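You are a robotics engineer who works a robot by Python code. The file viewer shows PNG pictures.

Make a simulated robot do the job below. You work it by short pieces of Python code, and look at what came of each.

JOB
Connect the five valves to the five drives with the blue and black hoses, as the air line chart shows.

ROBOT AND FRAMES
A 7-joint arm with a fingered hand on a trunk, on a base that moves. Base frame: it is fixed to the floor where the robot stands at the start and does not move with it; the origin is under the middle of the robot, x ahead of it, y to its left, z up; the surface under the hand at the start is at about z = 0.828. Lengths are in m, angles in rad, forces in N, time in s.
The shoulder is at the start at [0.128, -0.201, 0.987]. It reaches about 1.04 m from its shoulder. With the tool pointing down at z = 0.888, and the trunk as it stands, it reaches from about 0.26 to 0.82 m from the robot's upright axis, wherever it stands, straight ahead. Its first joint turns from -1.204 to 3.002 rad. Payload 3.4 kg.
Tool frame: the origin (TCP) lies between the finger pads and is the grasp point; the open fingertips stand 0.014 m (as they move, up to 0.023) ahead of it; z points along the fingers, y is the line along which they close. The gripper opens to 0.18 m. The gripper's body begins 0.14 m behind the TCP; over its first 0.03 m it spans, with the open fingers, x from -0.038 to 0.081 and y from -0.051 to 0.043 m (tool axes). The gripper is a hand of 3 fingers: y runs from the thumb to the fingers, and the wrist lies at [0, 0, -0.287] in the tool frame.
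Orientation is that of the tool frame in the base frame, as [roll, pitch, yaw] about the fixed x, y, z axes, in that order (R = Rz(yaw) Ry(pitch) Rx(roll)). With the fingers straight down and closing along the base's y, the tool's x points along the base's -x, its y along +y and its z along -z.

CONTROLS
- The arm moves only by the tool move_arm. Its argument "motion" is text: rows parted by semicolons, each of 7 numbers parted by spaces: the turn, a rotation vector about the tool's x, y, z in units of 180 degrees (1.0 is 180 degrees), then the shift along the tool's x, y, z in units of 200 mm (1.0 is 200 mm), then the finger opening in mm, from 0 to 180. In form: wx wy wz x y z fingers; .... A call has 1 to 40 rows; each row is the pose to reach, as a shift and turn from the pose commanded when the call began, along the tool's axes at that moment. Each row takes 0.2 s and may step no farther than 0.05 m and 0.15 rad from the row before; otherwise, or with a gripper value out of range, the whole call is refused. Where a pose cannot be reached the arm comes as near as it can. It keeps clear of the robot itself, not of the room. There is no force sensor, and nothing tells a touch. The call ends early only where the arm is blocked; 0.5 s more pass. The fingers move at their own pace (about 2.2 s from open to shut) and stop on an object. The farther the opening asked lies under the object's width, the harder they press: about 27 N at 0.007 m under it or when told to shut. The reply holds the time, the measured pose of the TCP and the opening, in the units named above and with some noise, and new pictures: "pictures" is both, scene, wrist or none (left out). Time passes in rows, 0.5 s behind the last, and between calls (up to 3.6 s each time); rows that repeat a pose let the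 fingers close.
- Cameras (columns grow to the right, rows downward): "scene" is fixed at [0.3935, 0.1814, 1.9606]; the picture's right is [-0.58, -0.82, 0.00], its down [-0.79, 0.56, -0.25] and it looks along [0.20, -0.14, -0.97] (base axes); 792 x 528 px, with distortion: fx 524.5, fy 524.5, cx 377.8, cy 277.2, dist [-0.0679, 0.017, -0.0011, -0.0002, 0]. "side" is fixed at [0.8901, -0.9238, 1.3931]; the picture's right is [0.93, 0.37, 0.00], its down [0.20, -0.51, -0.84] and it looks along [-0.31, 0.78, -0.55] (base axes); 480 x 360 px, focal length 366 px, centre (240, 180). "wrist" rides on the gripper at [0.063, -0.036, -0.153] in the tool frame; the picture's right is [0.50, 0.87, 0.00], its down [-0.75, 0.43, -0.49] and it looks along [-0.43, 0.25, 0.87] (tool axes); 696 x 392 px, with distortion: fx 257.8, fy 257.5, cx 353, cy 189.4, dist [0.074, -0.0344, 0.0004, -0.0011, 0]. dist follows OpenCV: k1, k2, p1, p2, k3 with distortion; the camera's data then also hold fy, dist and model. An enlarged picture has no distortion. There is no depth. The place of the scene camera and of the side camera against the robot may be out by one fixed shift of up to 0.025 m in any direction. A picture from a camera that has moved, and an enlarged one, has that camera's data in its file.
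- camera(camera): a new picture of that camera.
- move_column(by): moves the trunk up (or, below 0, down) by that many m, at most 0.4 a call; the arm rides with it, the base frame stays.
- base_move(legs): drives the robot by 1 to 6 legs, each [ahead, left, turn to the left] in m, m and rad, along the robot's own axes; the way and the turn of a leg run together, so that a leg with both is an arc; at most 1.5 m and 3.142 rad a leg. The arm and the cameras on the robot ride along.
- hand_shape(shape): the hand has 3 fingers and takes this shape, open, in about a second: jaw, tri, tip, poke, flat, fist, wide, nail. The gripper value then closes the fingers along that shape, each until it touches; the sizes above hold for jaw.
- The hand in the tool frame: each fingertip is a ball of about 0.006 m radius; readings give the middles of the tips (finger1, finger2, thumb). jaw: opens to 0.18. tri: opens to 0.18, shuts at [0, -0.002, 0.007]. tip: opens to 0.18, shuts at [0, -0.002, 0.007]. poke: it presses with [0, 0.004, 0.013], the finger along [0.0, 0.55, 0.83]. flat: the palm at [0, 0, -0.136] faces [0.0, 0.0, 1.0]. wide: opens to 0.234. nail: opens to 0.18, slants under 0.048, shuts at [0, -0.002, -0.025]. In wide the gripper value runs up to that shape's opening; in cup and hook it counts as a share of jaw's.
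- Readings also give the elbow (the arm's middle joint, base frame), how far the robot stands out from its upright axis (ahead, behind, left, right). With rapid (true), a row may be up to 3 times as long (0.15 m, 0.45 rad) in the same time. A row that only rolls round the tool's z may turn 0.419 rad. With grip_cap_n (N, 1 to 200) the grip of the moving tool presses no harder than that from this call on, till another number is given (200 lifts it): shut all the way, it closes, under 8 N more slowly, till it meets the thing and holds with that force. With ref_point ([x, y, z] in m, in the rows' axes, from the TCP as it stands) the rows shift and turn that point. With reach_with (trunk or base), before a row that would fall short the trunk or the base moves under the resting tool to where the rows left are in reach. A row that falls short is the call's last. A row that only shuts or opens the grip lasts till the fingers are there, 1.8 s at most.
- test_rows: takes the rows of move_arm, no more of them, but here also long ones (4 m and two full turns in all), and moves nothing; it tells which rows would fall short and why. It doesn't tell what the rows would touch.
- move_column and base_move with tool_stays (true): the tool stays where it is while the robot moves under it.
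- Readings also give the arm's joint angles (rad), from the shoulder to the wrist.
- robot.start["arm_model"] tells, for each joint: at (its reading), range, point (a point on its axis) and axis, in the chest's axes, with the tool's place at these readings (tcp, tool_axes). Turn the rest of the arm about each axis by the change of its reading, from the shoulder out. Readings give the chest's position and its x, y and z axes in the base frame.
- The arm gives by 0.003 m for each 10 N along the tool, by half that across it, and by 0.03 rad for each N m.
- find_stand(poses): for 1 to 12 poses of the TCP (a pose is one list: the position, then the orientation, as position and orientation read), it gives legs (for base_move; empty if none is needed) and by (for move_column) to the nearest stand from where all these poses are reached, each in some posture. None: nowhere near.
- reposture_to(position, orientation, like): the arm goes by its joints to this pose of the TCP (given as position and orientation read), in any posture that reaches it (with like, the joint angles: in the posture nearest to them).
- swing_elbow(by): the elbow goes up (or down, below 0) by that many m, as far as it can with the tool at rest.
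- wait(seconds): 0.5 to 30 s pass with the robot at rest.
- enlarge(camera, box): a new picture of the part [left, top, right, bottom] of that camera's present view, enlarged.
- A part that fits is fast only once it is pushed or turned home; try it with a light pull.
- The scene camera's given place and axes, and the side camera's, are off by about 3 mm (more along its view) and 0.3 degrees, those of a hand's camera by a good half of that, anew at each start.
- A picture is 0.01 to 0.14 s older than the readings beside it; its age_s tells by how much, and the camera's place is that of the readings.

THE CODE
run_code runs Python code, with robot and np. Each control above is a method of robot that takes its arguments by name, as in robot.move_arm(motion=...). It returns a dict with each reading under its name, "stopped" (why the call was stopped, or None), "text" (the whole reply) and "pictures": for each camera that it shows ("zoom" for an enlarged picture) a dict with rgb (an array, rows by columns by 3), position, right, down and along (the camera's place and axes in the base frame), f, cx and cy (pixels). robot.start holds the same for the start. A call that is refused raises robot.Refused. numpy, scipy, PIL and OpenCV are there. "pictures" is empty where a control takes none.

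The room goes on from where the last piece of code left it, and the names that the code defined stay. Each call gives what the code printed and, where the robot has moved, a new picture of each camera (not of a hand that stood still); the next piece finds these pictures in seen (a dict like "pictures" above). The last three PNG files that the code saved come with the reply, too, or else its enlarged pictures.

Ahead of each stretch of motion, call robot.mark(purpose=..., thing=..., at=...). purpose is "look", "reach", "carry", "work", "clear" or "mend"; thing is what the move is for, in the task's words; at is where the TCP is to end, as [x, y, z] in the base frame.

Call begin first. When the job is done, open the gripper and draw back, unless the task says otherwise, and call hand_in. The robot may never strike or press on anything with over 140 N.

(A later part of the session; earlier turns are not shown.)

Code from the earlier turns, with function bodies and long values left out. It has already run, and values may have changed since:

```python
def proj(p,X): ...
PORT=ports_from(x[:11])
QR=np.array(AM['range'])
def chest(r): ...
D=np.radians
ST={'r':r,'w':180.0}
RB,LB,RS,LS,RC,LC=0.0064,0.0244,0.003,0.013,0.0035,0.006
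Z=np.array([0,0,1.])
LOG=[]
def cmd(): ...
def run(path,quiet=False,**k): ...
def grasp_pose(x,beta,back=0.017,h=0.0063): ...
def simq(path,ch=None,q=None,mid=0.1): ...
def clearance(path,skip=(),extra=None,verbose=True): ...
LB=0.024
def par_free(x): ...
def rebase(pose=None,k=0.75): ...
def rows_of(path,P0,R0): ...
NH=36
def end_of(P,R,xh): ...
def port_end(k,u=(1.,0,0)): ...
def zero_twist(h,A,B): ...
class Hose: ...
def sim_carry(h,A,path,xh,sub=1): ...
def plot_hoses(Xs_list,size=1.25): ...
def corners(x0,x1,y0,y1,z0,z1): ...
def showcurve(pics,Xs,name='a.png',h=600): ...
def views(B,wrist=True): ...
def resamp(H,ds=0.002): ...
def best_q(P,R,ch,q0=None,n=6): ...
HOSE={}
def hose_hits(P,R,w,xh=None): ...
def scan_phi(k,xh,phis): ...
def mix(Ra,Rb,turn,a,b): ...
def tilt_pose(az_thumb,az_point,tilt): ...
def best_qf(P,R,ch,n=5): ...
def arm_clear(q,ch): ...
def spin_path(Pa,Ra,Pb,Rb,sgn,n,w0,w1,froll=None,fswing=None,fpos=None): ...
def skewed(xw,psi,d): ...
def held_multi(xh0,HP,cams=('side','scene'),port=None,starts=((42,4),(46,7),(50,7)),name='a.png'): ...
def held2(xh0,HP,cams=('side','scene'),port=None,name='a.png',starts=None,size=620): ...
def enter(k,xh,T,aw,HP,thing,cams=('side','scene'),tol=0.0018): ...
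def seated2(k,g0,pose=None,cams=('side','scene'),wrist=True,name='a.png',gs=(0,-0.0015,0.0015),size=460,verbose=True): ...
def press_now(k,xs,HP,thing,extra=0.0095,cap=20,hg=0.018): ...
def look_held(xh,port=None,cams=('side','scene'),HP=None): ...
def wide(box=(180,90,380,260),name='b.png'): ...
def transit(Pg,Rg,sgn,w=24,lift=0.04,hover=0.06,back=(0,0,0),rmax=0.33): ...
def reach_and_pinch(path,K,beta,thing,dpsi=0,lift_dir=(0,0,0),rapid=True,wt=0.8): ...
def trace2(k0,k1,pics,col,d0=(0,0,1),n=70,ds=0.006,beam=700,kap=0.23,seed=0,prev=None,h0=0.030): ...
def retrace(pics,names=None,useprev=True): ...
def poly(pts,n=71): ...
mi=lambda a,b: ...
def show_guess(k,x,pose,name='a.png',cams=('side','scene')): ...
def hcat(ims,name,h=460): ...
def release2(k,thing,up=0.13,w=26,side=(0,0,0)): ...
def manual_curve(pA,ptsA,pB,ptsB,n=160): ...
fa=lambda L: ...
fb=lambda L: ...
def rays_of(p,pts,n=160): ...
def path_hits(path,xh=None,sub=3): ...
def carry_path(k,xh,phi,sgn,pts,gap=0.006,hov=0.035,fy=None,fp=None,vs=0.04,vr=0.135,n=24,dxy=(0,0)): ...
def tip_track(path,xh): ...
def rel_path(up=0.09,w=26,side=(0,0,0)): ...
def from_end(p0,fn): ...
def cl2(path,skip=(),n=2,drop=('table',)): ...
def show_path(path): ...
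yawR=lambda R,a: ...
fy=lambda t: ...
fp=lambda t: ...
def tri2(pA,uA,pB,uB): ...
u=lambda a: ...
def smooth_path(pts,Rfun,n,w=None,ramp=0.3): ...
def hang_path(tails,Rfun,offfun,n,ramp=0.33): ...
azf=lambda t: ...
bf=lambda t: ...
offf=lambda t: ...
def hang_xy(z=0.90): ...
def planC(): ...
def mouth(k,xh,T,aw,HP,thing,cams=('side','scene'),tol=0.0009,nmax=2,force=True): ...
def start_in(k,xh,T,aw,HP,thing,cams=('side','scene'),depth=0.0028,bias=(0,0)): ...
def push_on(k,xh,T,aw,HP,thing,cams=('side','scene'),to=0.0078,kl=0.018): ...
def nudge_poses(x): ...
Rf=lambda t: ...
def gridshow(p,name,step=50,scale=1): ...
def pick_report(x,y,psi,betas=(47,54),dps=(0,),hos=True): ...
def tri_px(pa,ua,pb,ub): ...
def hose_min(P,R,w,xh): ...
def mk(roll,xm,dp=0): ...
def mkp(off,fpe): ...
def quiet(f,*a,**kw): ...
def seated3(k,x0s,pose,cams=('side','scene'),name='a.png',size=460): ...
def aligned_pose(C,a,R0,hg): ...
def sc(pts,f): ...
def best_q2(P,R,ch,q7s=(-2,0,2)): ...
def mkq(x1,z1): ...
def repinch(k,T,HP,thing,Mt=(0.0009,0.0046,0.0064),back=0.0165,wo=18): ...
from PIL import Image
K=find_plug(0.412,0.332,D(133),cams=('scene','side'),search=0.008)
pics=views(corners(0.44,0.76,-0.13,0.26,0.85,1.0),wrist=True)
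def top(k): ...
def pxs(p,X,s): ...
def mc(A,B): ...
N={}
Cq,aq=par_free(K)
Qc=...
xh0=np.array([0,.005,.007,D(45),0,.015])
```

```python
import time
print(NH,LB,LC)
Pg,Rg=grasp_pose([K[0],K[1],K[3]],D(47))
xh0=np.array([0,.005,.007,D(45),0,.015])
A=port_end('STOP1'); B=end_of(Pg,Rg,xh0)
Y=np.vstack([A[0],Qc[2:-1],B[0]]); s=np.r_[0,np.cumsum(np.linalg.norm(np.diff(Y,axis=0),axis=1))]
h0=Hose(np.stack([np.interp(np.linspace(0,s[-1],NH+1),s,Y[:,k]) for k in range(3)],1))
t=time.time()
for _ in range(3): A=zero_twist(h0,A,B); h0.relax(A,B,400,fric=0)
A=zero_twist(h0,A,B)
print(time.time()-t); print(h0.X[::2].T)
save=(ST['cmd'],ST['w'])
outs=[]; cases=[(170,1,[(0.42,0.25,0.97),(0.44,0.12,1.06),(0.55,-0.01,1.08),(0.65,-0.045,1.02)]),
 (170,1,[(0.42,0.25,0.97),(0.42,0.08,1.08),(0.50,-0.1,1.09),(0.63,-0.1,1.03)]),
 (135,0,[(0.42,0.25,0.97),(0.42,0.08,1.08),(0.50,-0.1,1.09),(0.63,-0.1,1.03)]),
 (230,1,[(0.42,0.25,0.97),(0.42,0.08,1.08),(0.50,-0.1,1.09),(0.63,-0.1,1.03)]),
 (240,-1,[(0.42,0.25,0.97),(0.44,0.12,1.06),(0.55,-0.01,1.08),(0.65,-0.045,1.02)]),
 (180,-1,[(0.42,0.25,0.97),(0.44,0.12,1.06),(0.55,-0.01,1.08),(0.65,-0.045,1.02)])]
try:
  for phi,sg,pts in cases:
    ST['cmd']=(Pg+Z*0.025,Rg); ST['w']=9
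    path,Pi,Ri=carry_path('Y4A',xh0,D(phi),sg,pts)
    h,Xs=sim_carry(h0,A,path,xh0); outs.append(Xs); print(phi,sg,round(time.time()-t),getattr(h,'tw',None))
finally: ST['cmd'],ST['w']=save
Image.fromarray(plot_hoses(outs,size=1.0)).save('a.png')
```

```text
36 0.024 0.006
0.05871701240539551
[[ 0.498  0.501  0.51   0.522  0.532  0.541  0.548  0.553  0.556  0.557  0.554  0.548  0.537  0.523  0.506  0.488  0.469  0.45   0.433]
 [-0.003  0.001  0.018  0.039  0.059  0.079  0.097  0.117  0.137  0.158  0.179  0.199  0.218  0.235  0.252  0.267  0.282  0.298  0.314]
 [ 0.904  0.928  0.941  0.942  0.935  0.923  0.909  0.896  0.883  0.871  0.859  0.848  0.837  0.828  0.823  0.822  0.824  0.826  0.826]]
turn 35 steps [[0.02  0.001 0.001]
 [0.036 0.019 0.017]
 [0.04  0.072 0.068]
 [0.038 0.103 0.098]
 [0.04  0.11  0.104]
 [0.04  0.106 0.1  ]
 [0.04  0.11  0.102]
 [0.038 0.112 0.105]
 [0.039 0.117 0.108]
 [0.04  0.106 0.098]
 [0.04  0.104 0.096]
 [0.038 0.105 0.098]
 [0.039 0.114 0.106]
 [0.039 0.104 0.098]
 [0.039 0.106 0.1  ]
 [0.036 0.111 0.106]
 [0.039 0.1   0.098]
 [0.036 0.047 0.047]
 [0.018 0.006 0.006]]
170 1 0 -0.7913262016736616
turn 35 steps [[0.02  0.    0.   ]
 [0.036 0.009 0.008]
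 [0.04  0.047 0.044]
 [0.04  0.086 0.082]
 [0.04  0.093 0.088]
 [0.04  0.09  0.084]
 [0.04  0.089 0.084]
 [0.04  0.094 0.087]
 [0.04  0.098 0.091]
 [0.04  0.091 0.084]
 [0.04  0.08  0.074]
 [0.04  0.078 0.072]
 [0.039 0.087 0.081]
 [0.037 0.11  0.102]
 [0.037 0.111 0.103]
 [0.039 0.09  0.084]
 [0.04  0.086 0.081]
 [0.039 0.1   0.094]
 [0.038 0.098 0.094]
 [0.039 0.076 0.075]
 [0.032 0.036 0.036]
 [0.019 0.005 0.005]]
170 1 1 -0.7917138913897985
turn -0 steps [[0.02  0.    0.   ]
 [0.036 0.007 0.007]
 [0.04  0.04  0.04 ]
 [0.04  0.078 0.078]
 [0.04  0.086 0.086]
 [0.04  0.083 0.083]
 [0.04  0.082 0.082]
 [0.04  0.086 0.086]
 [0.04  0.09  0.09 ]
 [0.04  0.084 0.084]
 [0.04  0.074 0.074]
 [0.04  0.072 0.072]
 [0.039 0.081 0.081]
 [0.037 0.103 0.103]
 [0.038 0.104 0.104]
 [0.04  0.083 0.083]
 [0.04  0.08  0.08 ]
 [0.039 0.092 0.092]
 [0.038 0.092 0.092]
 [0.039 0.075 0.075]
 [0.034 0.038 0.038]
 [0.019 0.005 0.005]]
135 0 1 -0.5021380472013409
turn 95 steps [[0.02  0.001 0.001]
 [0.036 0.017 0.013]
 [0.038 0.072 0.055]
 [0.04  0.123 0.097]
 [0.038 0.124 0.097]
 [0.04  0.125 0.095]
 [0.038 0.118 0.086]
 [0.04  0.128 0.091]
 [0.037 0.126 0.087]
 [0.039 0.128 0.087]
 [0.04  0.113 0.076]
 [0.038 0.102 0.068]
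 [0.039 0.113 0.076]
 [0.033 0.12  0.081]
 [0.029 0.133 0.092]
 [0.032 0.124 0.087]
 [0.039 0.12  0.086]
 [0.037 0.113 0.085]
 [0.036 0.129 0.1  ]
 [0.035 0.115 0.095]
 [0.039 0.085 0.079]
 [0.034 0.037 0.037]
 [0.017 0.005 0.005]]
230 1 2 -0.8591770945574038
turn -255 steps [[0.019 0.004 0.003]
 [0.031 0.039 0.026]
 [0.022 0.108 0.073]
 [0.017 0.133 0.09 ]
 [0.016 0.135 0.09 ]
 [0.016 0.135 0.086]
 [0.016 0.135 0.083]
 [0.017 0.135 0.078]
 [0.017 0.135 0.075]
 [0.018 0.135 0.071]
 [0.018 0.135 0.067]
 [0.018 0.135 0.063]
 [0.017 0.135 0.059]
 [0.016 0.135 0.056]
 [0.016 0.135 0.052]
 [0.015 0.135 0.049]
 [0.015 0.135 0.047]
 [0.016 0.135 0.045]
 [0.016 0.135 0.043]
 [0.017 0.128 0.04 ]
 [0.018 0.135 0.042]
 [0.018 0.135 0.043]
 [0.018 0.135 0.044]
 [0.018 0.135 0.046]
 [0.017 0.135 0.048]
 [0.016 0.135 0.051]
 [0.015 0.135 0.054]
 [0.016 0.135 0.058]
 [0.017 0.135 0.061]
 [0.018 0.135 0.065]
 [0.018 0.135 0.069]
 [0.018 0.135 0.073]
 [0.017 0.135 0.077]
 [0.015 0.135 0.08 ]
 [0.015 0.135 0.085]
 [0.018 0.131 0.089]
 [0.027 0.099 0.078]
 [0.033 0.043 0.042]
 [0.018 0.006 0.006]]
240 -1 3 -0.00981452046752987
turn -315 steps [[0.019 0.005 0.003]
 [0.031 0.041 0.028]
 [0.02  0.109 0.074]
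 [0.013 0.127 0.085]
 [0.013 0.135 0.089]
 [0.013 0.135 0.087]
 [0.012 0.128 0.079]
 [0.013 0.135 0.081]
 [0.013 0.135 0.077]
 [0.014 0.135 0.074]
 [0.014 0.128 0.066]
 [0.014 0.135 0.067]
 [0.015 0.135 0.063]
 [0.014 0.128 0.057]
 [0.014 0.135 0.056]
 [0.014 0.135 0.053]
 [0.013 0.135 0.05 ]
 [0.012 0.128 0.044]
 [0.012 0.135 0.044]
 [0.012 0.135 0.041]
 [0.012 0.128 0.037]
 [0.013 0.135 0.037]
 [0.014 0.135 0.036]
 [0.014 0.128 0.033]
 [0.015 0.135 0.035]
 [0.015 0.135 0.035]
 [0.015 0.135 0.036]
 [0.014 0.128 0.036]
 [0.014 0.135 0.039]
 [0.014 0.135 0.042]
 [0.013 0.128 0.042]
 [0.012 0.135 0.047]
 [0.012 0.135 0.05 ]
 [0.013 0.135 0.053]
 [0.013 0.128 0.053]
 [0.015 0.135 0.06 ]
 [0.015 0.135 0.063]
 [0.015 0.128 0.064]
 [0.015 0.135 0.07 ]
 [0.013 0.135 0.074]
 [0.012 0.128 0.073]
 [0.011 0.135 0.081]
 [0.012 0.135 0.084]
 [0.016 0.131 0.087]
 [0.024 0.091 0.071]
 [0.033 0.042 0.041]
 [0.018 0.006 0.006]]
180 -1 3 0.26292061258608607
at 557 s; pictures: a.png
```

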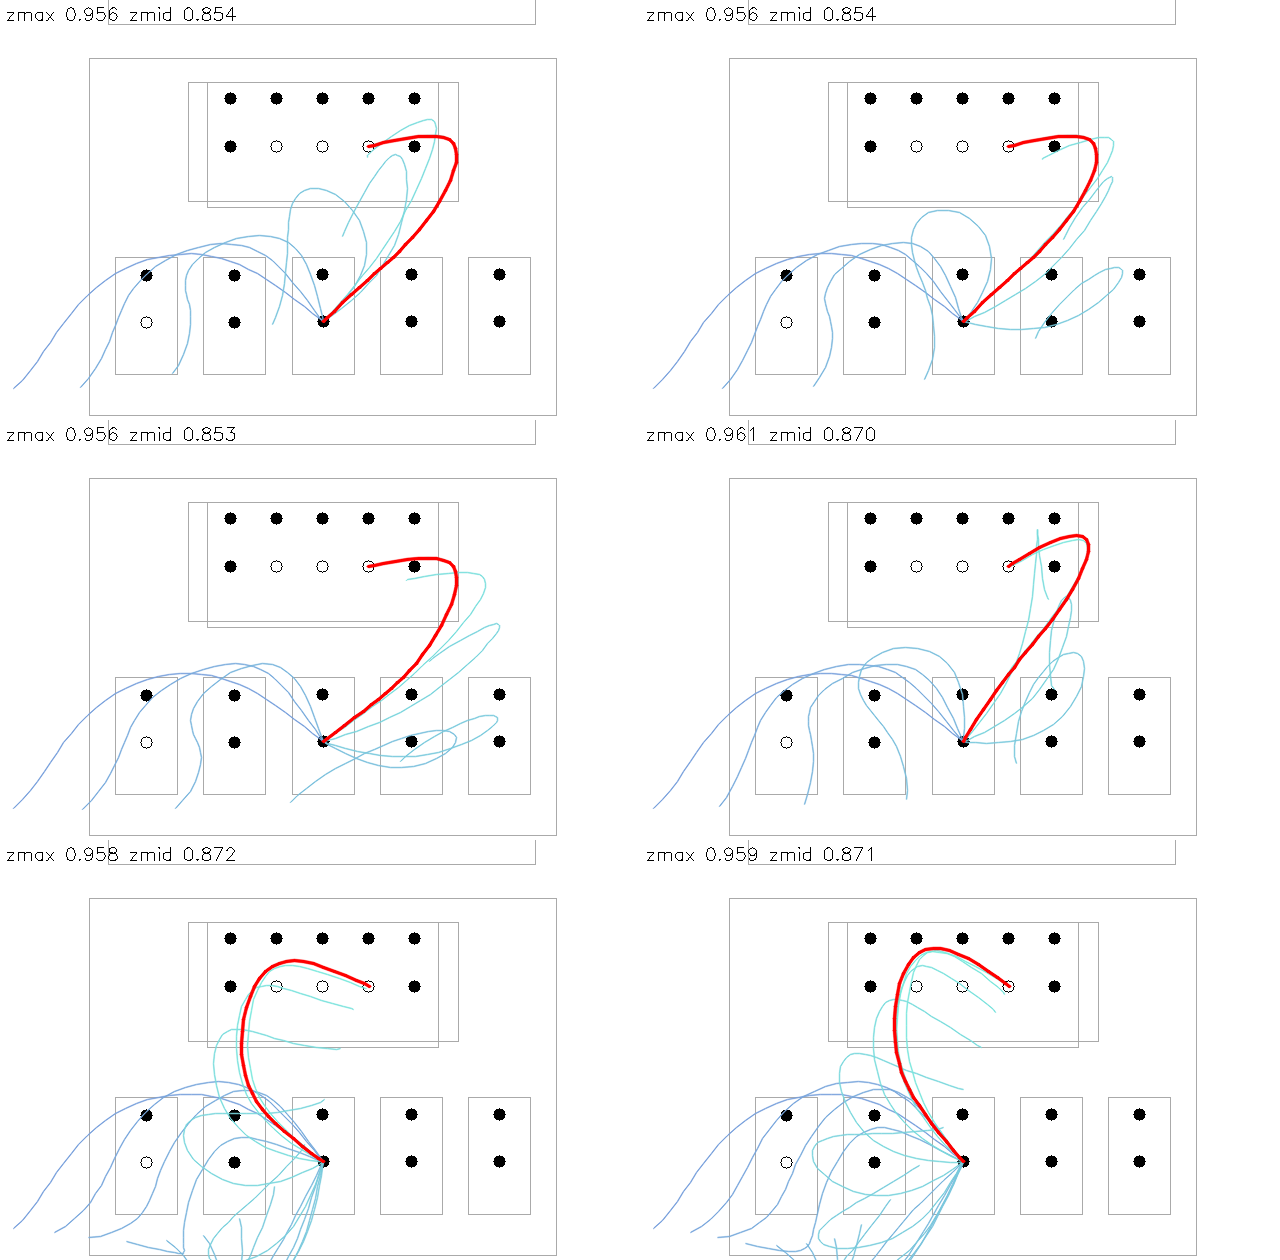

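```python
def jm(path,q=None,ch=None):
    S=simq(path,q=q,ch=ch); Q=S[:,:7]; m=np.minimum(Q-QR[:,0],QR[:,1]-Q)
    print('min margins',np.round(m.min(0),2),'err',round(S[:,7].max(),4),'max dq',np.round(np.abs(np.diff(Q,axis=0)).max(),2)); return S
def mkQ(xh,phi=172):
    pts=[(0.415,0.27,0.97),(0.42,0.16,1.10),(0.47,0.03,1.15),(0.58,-0.06,1.12),(0.655,-0.07,1.02)]
    return quiet(carry_path,'Y4A',xh,D(phi),1,pts,fy=lambda t:np.clip((t-0.1)/0.75,0,1),fp=lambda t:np.interp(t,[0,0.25,0.5,0.75,0.93,1],[0,0.05,0.25,0.6,0.97,1]))
```

```text
at 557 s; pictures: none, as the robot has not moved
```

```python
def withstart(P,R,w,f):
    save=(ST['cmd'],ST['w']); ST['cmd']=(P,R); ST['w']=w
    try: return f()
    finally: ST['cmd'],ST['w']=save
qg=best_q(Pg,Rg,chest(ST['r']))[1]
def trial():
    path,Pi,Ri=mkQ(xh0); show_path(path); S=jm(path,q=qg); print(np.round(S[:,:7],2)); path_hits(path,xh0); print(cl2(path,skip=('Y4A',),n=4)); return path
path=withstart(Pg+Z*0.025,Rg,9,trial)
h,Xs=sim_carry(h0,A,path,xh0)
for i,X in enumerate(Xs):
    print(i,np.round(X[[6,12,18,24,30]],3).tolist(), round(float(np.linalg.norm(X[-1]-X[0])),3))
Image.fromarray(plot_hoses([Xs],size=1.0)).save('a.png')
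```

```text
0 [0.421 0.316 0.879] az 135 tilt 43 9.0
1 [0.418 0.301 0.912] az 136 tilt 42 9.0
2 [0.416 0.282 0.948] az 137 tilt 41 9.0
3 [0.415 0.263 0.98 ] az 139 tilt 40 9.0
4 [0.416 0.241 1.014] az 141 tilt 39 9.0
5 [0.417 0.217 1.045] az 144 tilt 37 9.0
6 [0.418 0.191 1.073] az 146 tilt 34 9.0
7 [0.421 0.16  1.098] az 149 tilt 30 9.0
8 [0.428 0.127 1.118] az 151 tilt 27 9.0
9 [0.439 0.094 1.133] az 153 tilt 23 9.0
10 [0.455 0.059 1.144] az 156 tilt 19 9.0
11 [0.475 0.026 1.148] az 158 tilt 13 9.0
12 [ 0.499 -0.003  1.146] az 161 tilt 7 9.0
13 [ 0.528 -0.029  1.139] az 163 tilt 1 9.0
14 [ 0.559 -0.049  1.128] az 165 tilt 5 9.0
15 [ 0.587 -0.06   1.113] az 168 tilt 12 9.0
16 [ 0.612 -0.065  1.092] az 170 tilt 19 9.0
17 [ 0.633 -0.068  1.064] az 171 tilt 27 9.0
18 [ 0.648 -0.069  1.035] az 172 tilt 34 9.0
19 [ 0.658 -0.065  1.002] az 172 tilt 40 9.0
20 [ 0.663 -0.055  0.965] az 172 tilt 44 9.0
21 [ 0.665 -0.049  0.932] az 172 tilt 45 9.0
22 [ 0.665 -0.048  0.914] az 172 tilt 45 9
min margins [0.96 0.94 0.87 0.33 0.3  0.22 0.83] err 0.0 max dq 0.22
[[ 1.14  0.54 -1.53  1.65 -1.24  1.21 -1.41]
 [ 1.18  0.58 -1.51  1.73 -1.22  1.25 -1.37]
 [ 1.24  0.62 -1.49  1.78 -1.19  1.3  -1.34]
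 [ 1.29  0.66 -1.47  1.82 -1.15  1.36 -1.35]
 [ 1.35  0.69 -1.44  1.84 -1.1   1.43 -1.36]
 [ 1.42  0.73 -1.44  1.86 -1.05  1.5  -1.38]
 [ 1.52  0.76 -1.46  1.88 -1.02  1.55 -1.41]
 [ 1.63  0.81 -1.49  1.9  -0.99  1.61 -1.45]
 [ 1.72  0.86 -1.53  1.91 -0.98  1.67 -1.53]
 [ 1.81  0.91 -1.57  1.89 -0.98  1.72 -1.62]
 [ 1.89  0.95 -1.62  1.87 -1.02  1.77 -1.72]
 [ 1.96  1.   -1.66  1.87 -1.09  1.79 -1.83]
 [ 2.    1.03 -1.68  1.86 -1.19  1.79 -1.93]
 [ 2.01  1.07 -1.68  1.85 -1.29  1.77 -2.03]
 [ 2.    1.1  -1.69  1.85 -1.4   1.71 -2.12]
 [ 1.98  1.12 -1.69  1.88 -1.51  1.63 -2.17]
 [ 1.95  1.16 -1.7   1.94 -1.64  1.51 -2.17]
 [ 1.87  1.19 -1.69  2.01 -1.81  1.4  -2.14]
 [ 1.78  1.22 -1.68  2.09 -2.    1.3  -2.06]
 [ 1.67  1.23 -1.68  2.16 -2.22  1.22 -1.93]
 [ 1.56  1.19 -1.68  2.18 -2.41  1.2  -1.81]
 [ 1.46  1.16 -1.67  2.17 -2.52  1.19 -1.75]
 [ 1.41  1.15 -1.67  2.16 -2.57  1.18 -1.73]]
hose hits: []
[('Y5A', 19), ('valves', 26), ('STOP2', 35), ('Y4B', 35)]
0 [[0.527, 0.035, 0.942], [0.558, 0.09, 0.907], [0.564, 0.151, 0.87], [0.538, 0.215, 0.85], [0.487, 0.264, 0.855]] 0.32
1 [[0.532, 0.032, 0.94], [0.566, 0.082, 0.902], [0.569, 0.144, 0.866], [0.536, 0.207, 0.862], [0.482, 0.25, 0.884]] 0.304
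2 [[0.533, 0.032, 0.937], [0.566, 0.08, 0.896], [0.568, 0.143, 0.863], [0.531, 0.202, 0.872], [0.48, 0.235, 0.911]] 0.287
3 [[0.535, 0.03, 0.937], [0.565, 0.077, 0.893], [0.557, 0.139, 0.861], [0.519, 0.194, 0.884], [0.477, 0.219, 0.938]] 0.275
4 [[0.535, 0.031, 0.935], [0.561, 0.078, 0.889], [0.545, 0.141, 0.864], [0.508, 0.185, 0.903], [0.476, 0.201, 0.966]] 0.264
5 [[0.535, 0.03, 0.936], [0.559, 0.079, 0.892], [0.538, 0.143, 0.878], [0.504, 0.176, 0.93], [0.477, 0.182, 0.997]] 0.258
6 [[0.537, 0.027, 0.938], [0.562, 0.08, 0.899], [0.537, 0.143, 0.899], [0.505, 0.164, 0.958], [0.481, 0.162, 1.027]] 0.253
7 [[0.54, 0.022, 0.941], [0.569, 0.077, 0.91], [0.544, 0.138, 0.925], [0.513, 0.146, 0.988], [0.487, 0.136, 1.055]] 0.249
8 [[0.543, 0.013, 0.944], [0.58, 0.068, 0.923], [0.559, 0.125, 0.952], [0.527, 0.124, 1.016], [0.498, 0.108, 1.08]] 0.245
9 [[0.544, 0.0, 0.947], [0.596, 0.045, 0.939], [0.586, 0.097, 0.979], [0.55, 0.094, 1.041], [0.514, 0.078, 1.102]] 0.242
10 [[0.539, -0.022, 0.95], [0.607, -0.011, 0.957], [0.619, 0.031, 1.008], [0.581, 0.041, 1.067], [0.533, 0.038, 1.122]] 0.241
11 [[0.524, -0.039, 0.952], [0.587, -0.069, 0.962], [0.621, -0.05, 1.018], [0.597, -0.024, 1.08], [0.553, -0.005, 1.134]] 0.24
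12 [[0.519, -0.042, 0.952], [0.575, -0.085, 0.959], [0.62, -0.083, 1.011], [0.611, -0.06, 1.077], [0.574, -0.036, 1.135]] 0.238
13 [[0.521, -0.041, 0.951], [0.575, -0.087, 0.954], [0.627, -0.098, 0.999], [0.63, -0.083, 1.069], [0.601, -0.061, 1.13]] 0.238
14 [[0.524, -0.039, 0.951], [0.58, -0.084, 0.95], [0.636, -0.103, 0.987], [0.652, -0.097, 1.057], [0.63, -0.079, 1.122]] 0.24
15 [[0.528, -0.037, 0.95], [0.586, -0.08, 0.947], [0.646, -0.102, 0.977], [0.671, -0.103, 1.043], [0.656, -0.088, 1.111]] 0.241
16 [[0.531, -0.035, 0.948], [0.59, -0.076, 0.941], [0.652, -0.101, 0.964], [0.685, -0.106, 1.027], [0.676, -0.093, 1.096]] 0.237
17 [[0.533, -0.035, 0.946], [0.592, -0.075, 0.933], [0.655, -0.104, 0.948], [0.694, -0.114, 1.006], [0.69, -0.1, 1.075]] 0.229
18 [[0.534, -0.036, 0.943], [0.589, -0.079, 0.924], [0.65, -0.114, 0.932], [0.691, -0.13, 0.987], [0.692, -0.111, 1.054]] 0.221
19 [[0.534, -0.037, 0.94], [0.584, -0.081, 0.911], [0.64, -0.123, 0.911], [0.681, -0.141, 0.965], [0.686, -0.114, 1.029]] 0.209
20 [[0.535, -0.037, 0.936], [0.581, -0.077, 0.897], [0.636, -0.119, 0.885], [0.679, -0.137, 0.936], [0.685, -0.105, 0.998]] 0.194
21 [[0.533, -0.039, 0.935], [0.574, -0.081, 0.892], [0.627, -0.121, 0.871], [0.679, -0.136, 0.914], [0.687, -0.098, 0.971]] 0.185
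22 [[0.533, -0.04, 0.931], [0.569, -0.079, 0.882], [0.62, -0.12, 0.854], [0.672, -0.136, 0.894], [0.684, -0.098, 0.951]] 0.182
23 [[0.533, -0.04, 0.931], [0.569, -0.079, 0.882], [0.619, -0.12, 0.854], [0.672, -0.136, 0.894], [0.683, -0.098, 0.951]] 0.182
at 557 s; pictures: a.png
```

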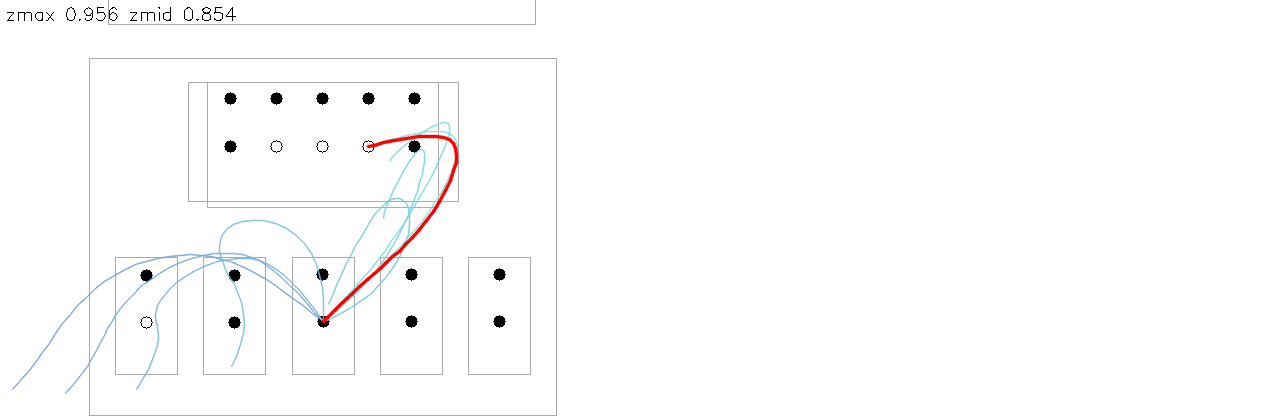

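```python
def mkQ(xh,phi=172):
    pts=[(0.412,0.285,0.96),(0.405,0.21,1.09),(0.415,0.09,1.18),(0.49,-0.04,1.195),(0.595,-0.08,1.13),(0.655,-0.07,1.02)]
    return quiet(carry_path,'Y4A',xh,D(phi),1,pts,fy=lambda t:np.clip((t-0.35)/0.5,0,1),fp=lambda t:np.interp(t,[0,0.3,0.5,0.75,0.93,1],[0,0.0,0.14,0.55,0.97,1]))
path=withstart(Pg+Z*0.025,Rg,9,trial)
h,Xs=sim_carry(h0,A,path,xh0)
for i,X in enumerate(Xs):
    print(i,np.round(X[[6,12,18,24,30]],3).tolist(), round(float(np.linalg.norm(X[-1]-X[0])),3))
Image.fromarray(plot_hoses([Xs],size=1.0)).save('a.png')
rebase(k=0.85)
pT=transit(Pg,Rg,+1,lift=0.02,hover=0.09); show_path(pT); jm(pT); path_hits(pT); print(cl2(pT,n=4)); print(robot.test_rows(motion=rows_of(pT,*cmd()))['text'])
```

```text
0 [0.421 0.317 0.88 ] az 135 tilt 43 9.0
1 [0.417 0.304 0.914] az 135 tilt 43 9.0
2 [0.413 0.29  0.948] az 135 tilt 43 9.0
3 [0.41  0.273 0.985] az 135 tilt 43 9.0
4 [0.408 0.256 1.019] az 135 tilt 43 9.0
5 [0.406 0.236 1.053] az 135 tilt 43 9.0
6 [0.405 0.212 1.085] az 135 tilt 43 9.0
7 [0.406 0.187 1.113] az 136 tilt 41 9.0
8 [0.408 0.158 1.14 ] az 137 tilt 39 9.0
9 [0.411 0.127 1.162] az 140 tilt 36 9.0
10 [0.416 0.091 1.177] az 143 tilt 33 9.0
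11 [0.427 0.054 1.186] az 146 tilt 30 9.0
12 [0.443 0.02  1.19 ] az 149 tilt 25 9.0
13 [ 0.465 -0.012  1.193] az 152 tilt 19 9.0
14 [ 0.491 -0.038  1.192] az 156 tilt 12 9.0
15 [ 0.522 -0.057  1.183] az 159 tilt 6 9.0
16 [ 0.553 -0.07   1.164] az 162 tilt 0 9.0
17 [ 0.58  -0.077  1.143] az 165 tilt 6 9.0
18 [ 0.602 -0.079  1.12 ] az 167 tilt 13 9.0
19 [ 0.62  -0.078  1.096] az 170 tilt 20 9.0
20 [ 0.636 -0.076  1.067] az 171 tilt 28 9.0
21 [ 0.649 -0.072  1.036] az 172 tilt 35 9.0
22 [ 0.658 -0.065  1.003] az 172 tilt 41 9.0
23 [ 0.663 -0.055  0.966] az 172 tilt 44 9.0
24 [ 0.665 -0.049  0.933] az 172 tilt 45 9.0
25 [ 0.665 -0.048  0.914] az 172 tilt 45 9
min margins [0.87 0.94 0.84 0.33 0.3  0.09 0.78] err 0.0 max dq 0.21
[[ 1.13  0.54 -1.53  1.65 -1.23  1.21 -1.42]
 [ 1.17  0.58 -1.51  1.72 -1.21  1.24 -1.38]
 [ 1.21  0.63 -1.48  1.78 -1.17  1.27 -1.34]
 [ 1.26  0.67 -1.45  1.84 -1.13  1.31 -1.31]
 [ 1.3   0.72 -1.42  1.88 -1.08  1.35 -1.29]
 [ 1.35  0.77 -1.39  1.91 -1.02  1.4  -1.27]
 [ 1.39  0.82 -1.36  1.93 -0.97  1.45 -1.27]
 [ 1.45  0.87 -1.34  1.94 -0.92  1.51 -1.27]
 [ 1.54  0.91 -1.36  1.94 -0.88  1.58 -1.3 ]
 [ 1.63  0.95 -1.39  1.91 -0.84  1.66 -1.36]
 [ 1.73  0.99 -1.44  1.88 -0.83  1.75 -1.46]
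 [ 1.81  1.02 -1.5   1.84 -0.85  1.82 -1.58]
 [ 1.91  1.05 -1.57  1.81 -0.91  1.88 -1.7 ]
 [ 2.    1.07 -1.63  1.77 -0.99  1.91 -1.83]
 [ 2.07  1.07 -1.69  1.75 -1.08  1.91 -1.95]
 [ 2.09  1.08 -1.71  1.73 -1.2   1.88 -2.07]
 [ 2.08  1.09 -1.72  1.74 -1.31  1.81 -2.16]
 [ 2.05  1.11 -1.73  1.77 -1.41  1.72 -2.21]
 [ 2.02  1.14 -1.73  1.84 -1.52  1.61 -2.23]
 [ 1.96  1.18 -1.7   1.92 -1.65  1.5  -2.21]
 [ 1.87  1.21 -1.68  2.01 -1.82  1.39 -2.16]
 [ 1.77  1.24 -1.68  2.1  -2.02  1.28 -2.05]
 [ 1.67  1.23 -1.68  2.16 -2.23  1.23 -1.93]
 [ 1.56  1.19 -1.68  2.18 -2.41  1.2  -1.81]
 [ 1.46  1.16 -1.67  2.17 -2.52  1.19 -1.75]
 [ 1.41  1.14 -1.67  2.16 -2.57  1.18 -1.73]]
hose hits: []
[('Y5A', 19), ('valves', 26), ('STOP2', 35), ('Y4B', 35)]
0 [[0.527, 0.035, 0.942], [0.558, 0.09, 0.907], [0.563, 0.151, 0.87], [0.538, 0.216, 0.851], [0.486, 0.265, 0.855]] 0.321
1 [[0.529, 0.035, 0.94], [0.561, 0.087, 0.903], [0.565, 0.149, 0.867], [0.534, 0.213, 0.859], [0.481, 0.255, 0.882]] 0.307
2 [[0.532, 0.033, 0.939], [0.563, 0.083, 0.899], [0.562, 0.146, 0.865], [0.524, 0.206, 0.871], [0.475, 0.241, 0.91]] 0.295
3 [[0.531, 0.034, 0.937], [0.559, 0.084, 0.894], [0.549, 0.146, 0.863], [0.509, 0.2, 0.886], [0.469, 0.227, 0.939]] 0.286
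4 [[0.529, 0.036, 0.935], [0.549, 0.087, 0.89], [0.53, 0.149, 0.865], [0.493, 0.194, 0.904], [0.462, 0.212, 0.967]] 0.281
5 [[0.528, 0.037, 0.936], [0.543, 0.091, 0.893], [0.516, 0.153, 0.879], [0.481, 0.186, 0.931], [0.458, 0.194, 0.999]] 0.279
6 [[0.527, 0.036, 0.938], [0.54, 0.095, 0.899], [0.507, 0.154, 0.9], [0.475, 0.174, 0.96], [0.456, 0.174, 1.029]] 0.279
7 [[0.528, 0.035, 0.941], [0.54, 0.097, 0.909], [0.504, 0.152, 0.924], [0.475, 0.159, 0.988], [0.457, 0.151, 1.058]] 0.279
8 [[0.53, 0.032, 0.944], [0.543, 0.098, 0.923], [0.506, 0.146, 0.952], [0.479, 0.139, 1.018], [0.462, 0.125, 1.087]] 0.282
9 [[0.532, 0.028, 0.947], [0.549, 0.095, 0.939], [0.514, 0.135, 0.981], [0.488, 0.118, 1.045], [0.469, 0.098, 1.112]] 0.285
10 [[0.538, 0.017, 0.951], [0.57, 0.078, 0.959], [0.542, 0.112, 1.011], [0.51, 0.09, 1.071], [0.481, 0.066, 1.134]] 0.285
11 [[0.526, -0.033, 0.957], [0.585, -0.051, 0.99], [0.592, -0.024, 1.053], [0.55, -0.001, 1.107], [0.5, 0.015, 1.157]] 0.282
12 [[0.5, -0.044, 0.957], [0.525, -0.103, 0.986], [0.548, -0.106, 1.051], [0.538, -0.07, 1.112], [0.509, -0.03, 1.166]] 0.281
13 [[0.504, -0.043, 0.958], [0.535, -0.102, 0.983], [0.563, -0.116, 1.045], [0.558, -0.092, 1.112], [0.532, -0.058, 1.171]] 0.283
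14 [[0.51, -0.041, 0.958], [0.547, -0.098, 0.982], [0.581, -0.119, 1.039], [0.582, -0.105, 1.11], [0.559, -0.079, 1.173]] 0.286
15 [[0.516, -0.039, 0.958], [0.56, -0.092, 0.977], [0.601, -0.117, 1.029], [0.61, -0.113, 1.1], [0.59, -0.093, 1.167]] 0.283
16 [[0.521, -0.038, 0.956], [0.572, -0.087, 0.969], [0.62, -0.115, 1.013], [0.637, -0.117, 1.083], [0.622, -0.102, 1.151]] 0.276
17 [[0.525, -0.037, 0.954], [0.58, -0.083, 0.961], [0.634, -0.111, 0.997], [0.658, -0.118, 1.064], [0.647, -0.106, 1.134]] 0.268
18 [[0.528, -0.036, 0.951], [0.586, -0.079, 0.953], [0.644, -0.108, 0.983], [0.675, -0.116, 1.047], [0.667, -0.107, 1.117]] 0.259
19 [[0.531, -0.035, 0.949], [0.59, -0.077, 0.945], [0.651, -0.106, 0.968], [0.686, -0.116, 1.029], [0.682, -0.106, 1.099]] 0.248
20 [[0.533, -0.035, 0.947], [0.591, -0.077, 0.936], [0.653, -0.108, 0.951], [0.693, -0.121, 1.008], [0.692, -0.109, 1.078]] 0.236
21 [[0.533, -0.036, 0.944], [0.587, -0.08, 0.925], [0.647, -0.118, 0.934], [0.687, -0.136, 0.989], [0.69, -0.115, 1.056]] 0.223
22 [[0.534, -0.037, 0.94], [0.584, -0.081, 0.912], [0.64, -0.123, 0.912], [0.68, -0.142, 0.967], [0.684, -0.114, 1.031]] 0.209
23 [[0.535, -0.037, 0.936], [0.581, -0.077, 0.897], [0.636, -0.119, 0.885], [0.679, -0.136, 0.936], [0.684, -0.105, 0.998]] 0.194
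24 [[0.533, -0.039, 0.935], [0.574, -0.081, 0.892], [0.627, -0.121, 0.871], [0.679, -0.136, 0.914], [0.687, -0.098, 0.971]] 0.185
25 [[0.533, -0.04, 0.931], [0.569, -0.079, 0.882], [0.62, -0.12, 0.854], [0.672, -0.136, 0.894], [0.684, -0.098, 0.951]] 0.182
26 [[0.533, -0.04, 0.931], [0.569, -0.079, 0.882], [0.619, -0.12, 0.854], [0.672, -0.136, 0.894], [0.683, -0.098, 0.951]] 0.182
roll 0.92 steps [0.041 0.14  0.089]
0 [0.46  0.01  1.048] az 186 tilt 2 29.4
1 [0.457 0.04  1.044] az 181 tilt 6 28.8
2 [0.453 0.078 1.036] az 174 tilt 11 28.2
3 [0.45  0.115 1.025] az 168 tilt 16 27.6
4 [0.447 0.153 1.013] az 161 tilt 21 27.0
5 [0.443 0.19  0.999] az 154 tilt 26 26.4
6 [0.44  0.228 0.985] az 148 tilt 31 25.8
7 [0.436 0.265 0.969] az 142 tilt 36 25.2
8 [0.433 0.298 0.955] az 137 tilt 41 24.6
9 [0.432 0.314 0.945] az 135 tilt 43 24.0
10 [0.432 0.314 0.923] az 135 tilt 43 24.0
11 [0.432 0.314 0.892] az 135 tilt 43 24.0
12 [0.432 0.314 0.868] az 135 tilt 43 24.0
13 [0.432 0.314 0.855] az 135 tilt 43 24
min margins [0.94 0.93 0.67 0.37 1.52 0.48 0.76] err 0.0 max dq 0.13
hose hits: []
[('CLAMP', 27), ('board', 37), ('CLAMP2', 58), ('CLAMP1', 61)]
every row is in reach
fingertips at the last pose, as now bent (base frame): [[0.448, 0.326, 0.842], [0.422, 0.299, 0.842], [0.418, 0.33, 0.865]]
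at 557 s; pictures: scene, wrist, side, a.png
```

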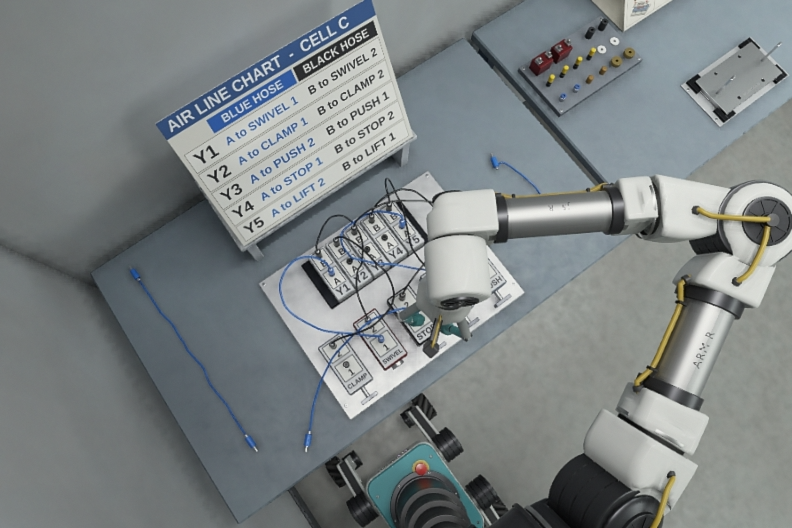

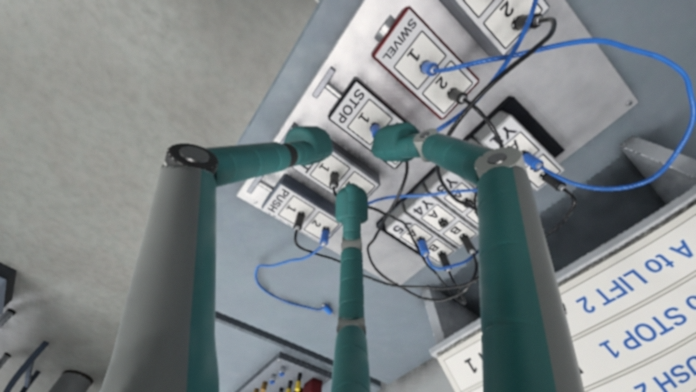

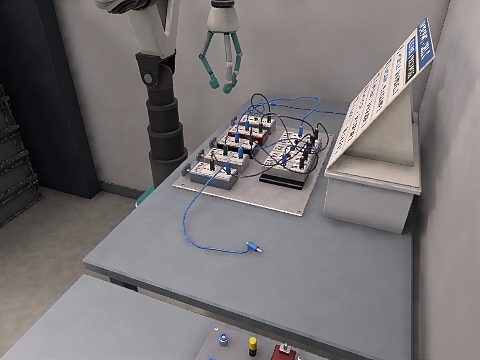

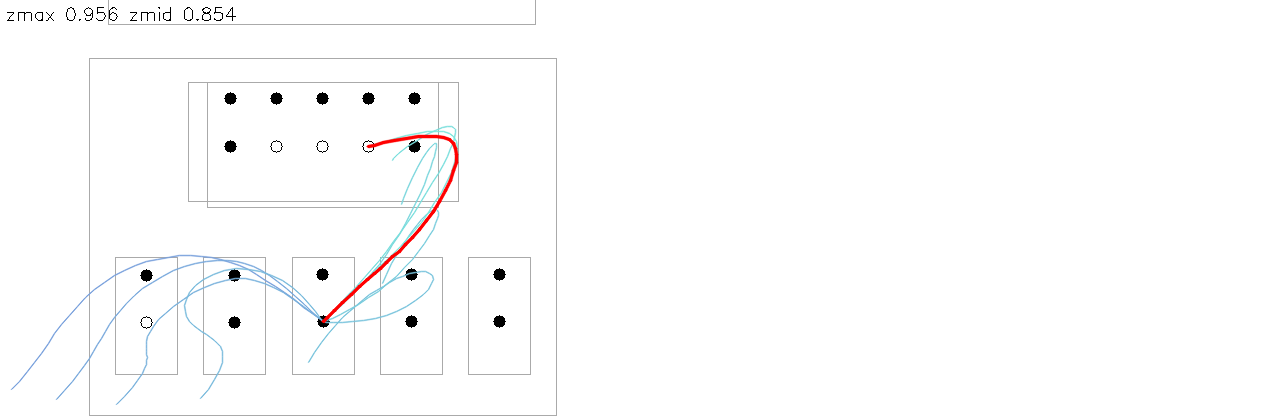

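```python
thing='blue hose (STOP 1 to Y4 A)'
ST['bad']=False
res=reach_and_pinch(pT,K,D(47),thing,lift_dir=(0.0,-0.004,0))
print(res if res is None else res[:3]); print(ST['r']['width'],ST['r']['fingertips'])
```

```text
t 560.3 pos [0.4329, 0.3141, 0.8546] ori [-2.392, -0.004, 0.795] w 0.0233 stopped None
 tips [[0.016, 0.0094, 0.0064], [-0.0156, 0.0093, 0.0069], [0.0, -0.018, 0.007]] 
 q [1.464, 0.482, -2.068, 1.639, -0.84, 0.885, -1.672] elbow [0.4738, -0.1339, 1.2111] chest [0.1044, 0.2144, 1.273]
 err mm [ 1.2 -0.2 -0.7] cam [0.5 0.4 0.7] rad [ 0.002 -0.003  0.002]
plug [0.42  0.326 0.827] psi 135.3 pitch -0.0 [(78, 63)]
wrist - fixed [ 0.182 -0.418] -0.12355900815547059
t 562.0 pos [0.4226, 0.3234, 0.8363] ori [-2.392, 0.003, 0.788] w 0.0125 stopped None
 tips [[0.0108, 0.005, 0.0067], [-0.0119, 0.006, 0.0068], [0.0005, -0.0137, 0.009]] 
 q [1.429, 0.457, -2.077, 1.623, -0.855, 0.852, -1.66] elbow [0.4705, -0.123, 1.2012] chest [0.104, 0.2144, 1.2731]
 err mm [0.2 0.1 1.7] cam [1.8 0.1 2.6] rad [-0.003  0.002 -0.004]
span 0.0227
t 563.4 pos [0.424, 0.3195, 0.8607] ori [-2.392, 0.003, 0.788] w 0.0099 stopped None
 tips [[0.0101, 0.0039, 0.0073], [-0.0101, 0.0045, 0.007], [0.0005, -0.0072, 0.0061]] 
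 q [1.489, 0.478, -2.08, 1.676, -0.838, 0.86, -1.635] elbow [0.4715, -0.1327, 1.2175] chest [0.1037, 0.2132, 1.2699]
 err mm [ 1.6  0.2 -0.4] cam [ 1.9  0.1 -0.2] rad [-0.003  0.002 -0.004]
in hand M [0.7 5.7 7.8] beta 42.9 side 0.8 back 16.1 shift [ 0.5 -0.6  0.2] ['side', 'scene'] [(29, 27), (26, 12), (27, 19)] 
 tip [0.403 0.342 0.849] axis [-0.698  0.713 -0.072]
(array([0.001, 0.006, 0.008, 0.749, 0.013, 0.016]), array([0.403, 0.342, 0.849]), array([-0.698,  0.713, -0.072]))
0.0099 [[0.0101, 0.0039, 0.0073], [-0.0101, 0.0045, 0.007], [0.0005, -0.0072, 0.0061]]
at 563 s; pictures: scene, wrist, side, c.png, a.png
```

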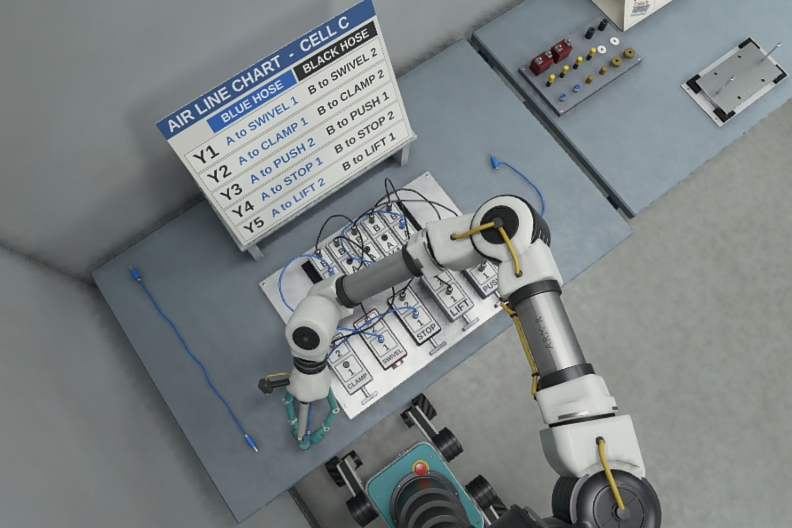

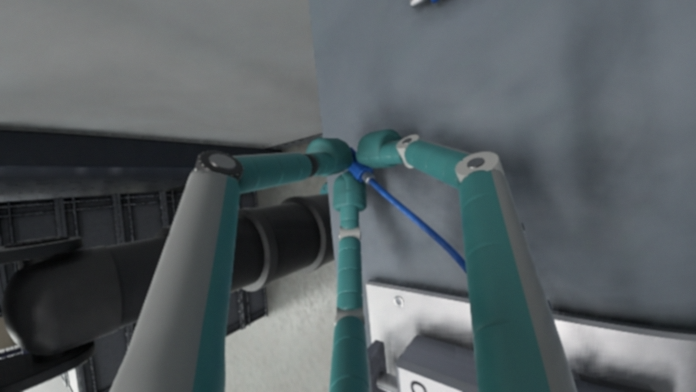

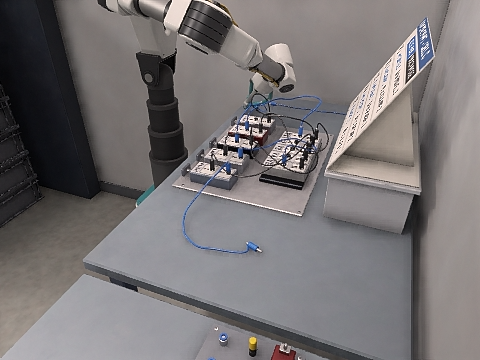

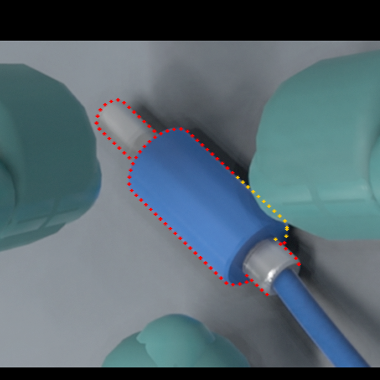

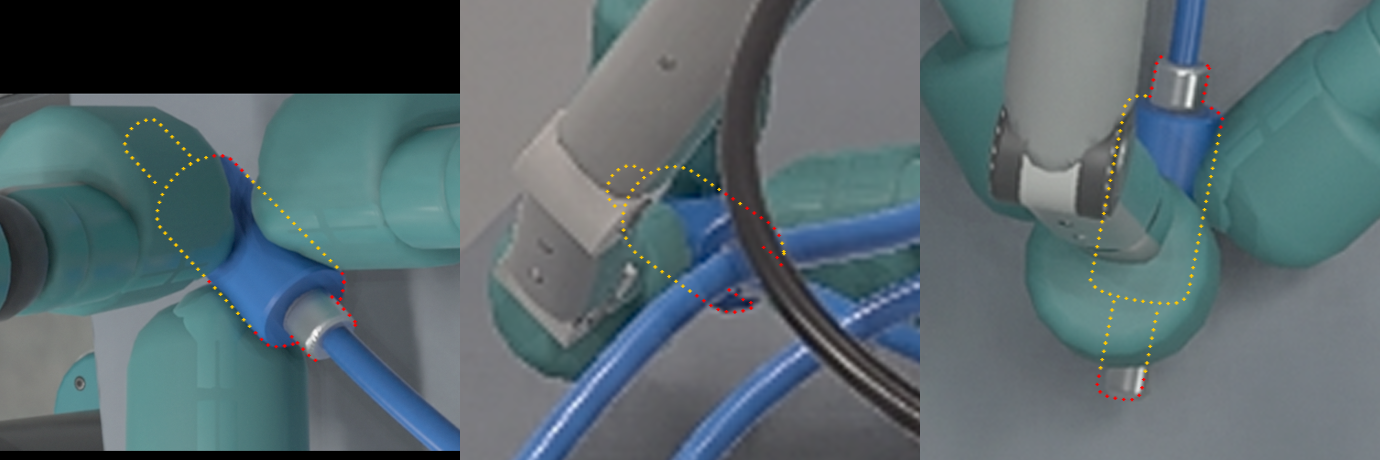

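```python
for i,l in enumerate(LOG):
    r=l['r']; 
    if r['width']<0.018:
        R=l['cmd'][1]; tl=np.degrees(np.arccos(-R[2,2]))
        if tl>25 and r['position'][2]<0.87 and r['position'][2]>0.845:
            nx=[LOG[j]['r']['width'] for j in range(i+1,min(i+5,len(LOG)))]
            print(i,r['clock'],np.round(r['position'],3),r['width'],np.round(np.array(r['fingertips'])*1000,1).tolist(),nx)
```

```text
3 29.6 [ 0.927 -0.337  0.855] 0.0133 [[12.0, 6.3, 7.6], [-12.2, 6.9, 6.7], [0.1, -13.2, 7.9]] [0.0104, 0.0091, 0.0113, 0.0113]
4 31.1 [ 0.927 -0.338  0.86 ] 0.0104 [[10.1, 4.2, 6.5], [-11.7, 3.7, 6.3], [0.0, -7.8, 6.0]] [0.0091, 0.0113, 0.0113, 0.0114]
22 73.4 [ 0.636 -0.285  0.859] 0.0114 [[10.3, 4.1, 6.8], [-11.1, 3.6, 7.2], [-0.4, -8.0, 6.7]] [0.0101, 0.0101, 0.0103, 0.0099]
33 101.1 [0.454 0.28  0.861] 0.0099 [[10.5, 4.0, 6.0], [-11.3, 4.4, 7.0], [0.3, -7.9, 5.5]] [0.0114, 0.0105, 0.0103, 0.0098]
46 134.8 [0.725 0.274 0.861] 0.0108 [[10.7, 3.6, 6.7], [-9.9, 3.3, 6.4], [0.7, -6.8, 4.4]] [0.0065, 0.0066, 0.01, 0.0099]
62 175.3 [ 0.446 -0.372  0.858] 0.0121 [[10.6, 5.3, 5.6], [-9.9, 4.7, 6.5], [-0.2, -6.8, 6.1]] [0.0111, 0.0112, 0.011, 0.0234]
73 202.2 [ 0.717 -0.314  0.862] 0.0126 [[10.8, 4.8, 7.7], [-10.0, 3.7, 6.9], [-0.6, -8.2, 6.1]] [0.0122, 0.0122, 0.0241, 0.0141]
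81 227.5 [ 0.44  -0.418  0.862] 0.0117 [[9.7, 2.9, 5.9], [-11.3, 4.1, 7.2], [-0.6, -8.0, 4.9]] [0.0108, 0.012, 0.0117, 0.0233]
90 247.7 [ 0.762 -0.304  0.858] 0.0111 [[11.9, 5.9, 7.6], [-10.7, 6.1, 8.2], [-0.7, -10.8, 6.9]] [0.0082, 0.0099, 0.0218, 0.0099]
98 269.5 [ 0.511 -0.348  0.861] 0.0146 [[11.3, 4.3, 5.8], [-10.7, 4.5, 6.2], [-0.3, -9.1, 6.1]] [0.0132, 0.0132, 0.0156, 0.0237]
107 288.2 [ 0.826 -0.376  0.86 ] 0.0159 [[10.7, 4.3, 6.1], [-10.2, 4.2, 5.9], [0.3, -9.1, 5.7]] [0.0155, 0.0144, 0.0221, 0.0099]
118 315.2 [ 0.44  -0.473  0.862] 0.0138 [[11.1, 4.6, 6.1], [-9.7, 4.8, 6.1], [0.1, -9.3, 6.0]] [0.0111, 0.0116, 0.0115, 0.0228]
127 336.9 [0.883 0.36  0.86 ] 0.0131 [[10.1, 3.3, 6.8], [-11.6, 4.0, 6.5], [0.2, -8.1, 5.2]] [0.0126, 0.0226, 0.0244, 0.0123]
132 348.4 [0.505 0.327 0.863] 0.0113 [[10.3, 4.3, 7.3], [-10.4, 4.7, 7.4], [0.4, -6.6, 5.7]] [0.011, 0.0082, 0.0296, 0.0234]
138 364.7 [0.915 0.366 0.864] 0.0177 [[11.1, 5.1, 6.3], [-11.8, 3.8, 6.0], [0.0, -10.8, 5.2]] [0.0173, 0.0168, 0.017, 0.017]
153 407.7 [0.82  0.36  0.858] 0.0127 [[9.7, 3.8, 6.6], [-9.7, 4.1, 6.2], [0.1, -8.5, 6.7]] [0.0124, 0.0234, 0.0172, 0.0164]
157 417.9 [0.544 0.304 0.859] 0.0164 [[11.1, 3.8, 6.1], [-10.5, 4.0, 5.9], [0.1, -10.1, 5.1]] [0.0161, 0.0161, 0.0161, 0.0161]
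168 437.7 [0.935 0.306 0.862] 0.016 [[9.9, 3.7, 6.5], [-11.2, 4.2, 6.3], [-0.7, -8.4, 4.9]] [0.0161, 0.0158, 0.0105, 0.0247]
174 468.8 [ 0.573 -0.304  0.862] 0.0095 [[11.0, 5.6, 7.1], [-11.4, 6.3, 7.5], [-0.3, -10.4, 7.3]] [0.0089, 0.0088, 0.0062, 0.0054]
195 511.2 [ 0.74  -0.331  0.861] 0.0136 [[10.5, 4.1, 6.3], [-11.2, 4.3, 6.4], [0.6, -7.8, 5.0]] [0.0148, 0.0128, 0.0131, 0.0132]
206 536.7 [0.874 0.414 0.863] 0.0116 [[10.0, 4.0, 7.1], [-10.0, 3.8, 6.6], [-0.1, -8.2, 5.4]] [0.011, 0.0083, 0.0095, 0.0095]
219 563.4 [0.424 0.32  0.861] 0.0099 [[10.1, 3.9, 7.3], [-10.1, 4.5, 7.0], [0.5, -7.2, 6.1]] []
at 563 s; pictures: none, as the robot has not moved
```

```python
xh,T,aw,HP=res
pC,Pi,Ri=mkQ(xh); jm(pC); path_hits(pC,xh); print(robot.test_rows(motion=rows_of(pC,*cmd()))['text'])
robot.mark(purpose='carry',thing=thing,at=list(map(float,Pi)))
r=run(pC[:11]); print(r['width'])
pics=views(corners(0.38,0.76,-0.15,0.26,0.85,1.2),wrist=False)
gridshow(pics[0],'a.png',scale=1.4); gridshow(pics[1],'b.png',scale=2.2)
```

```text
min margins [0.88 0.93 0.62 0.35 0.35 0.09 0.77] err 0.0 max dq 0.21
hose hits: []
every row is in reach
fingertips at the last pose, as now bent (base frame): [[0.672, -0.039, 0.913], [0.669, -0.06, 0.914], [0.662, -0.048, 0.907]]
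t 566.2 pos [0.4148, 0.0948, 1.1788] ori [-2.548, 0.006, 0.917] w 0.0102 stopped None
 tips [[0.0101, 0.0039, 0.0073], [-0.011, 0.0056, 0.0074], [0.0005, -0.0072, 0.0061]] 
 q [2.093, 0.993, -1.895, 1.92, -0.7, 1.593, -1.585] elbow [0.3343, -0.2867, 1.3726] chest [0.1034, 0.2123, 1.2681]
 err mm [-0.9  1.   2.2] cam [0.9 1.  2.3] rad [-0.002  0.006 -0.004]
0.0102
at 566 s; pictures: scene, wrist, side, a.png, b.png
```

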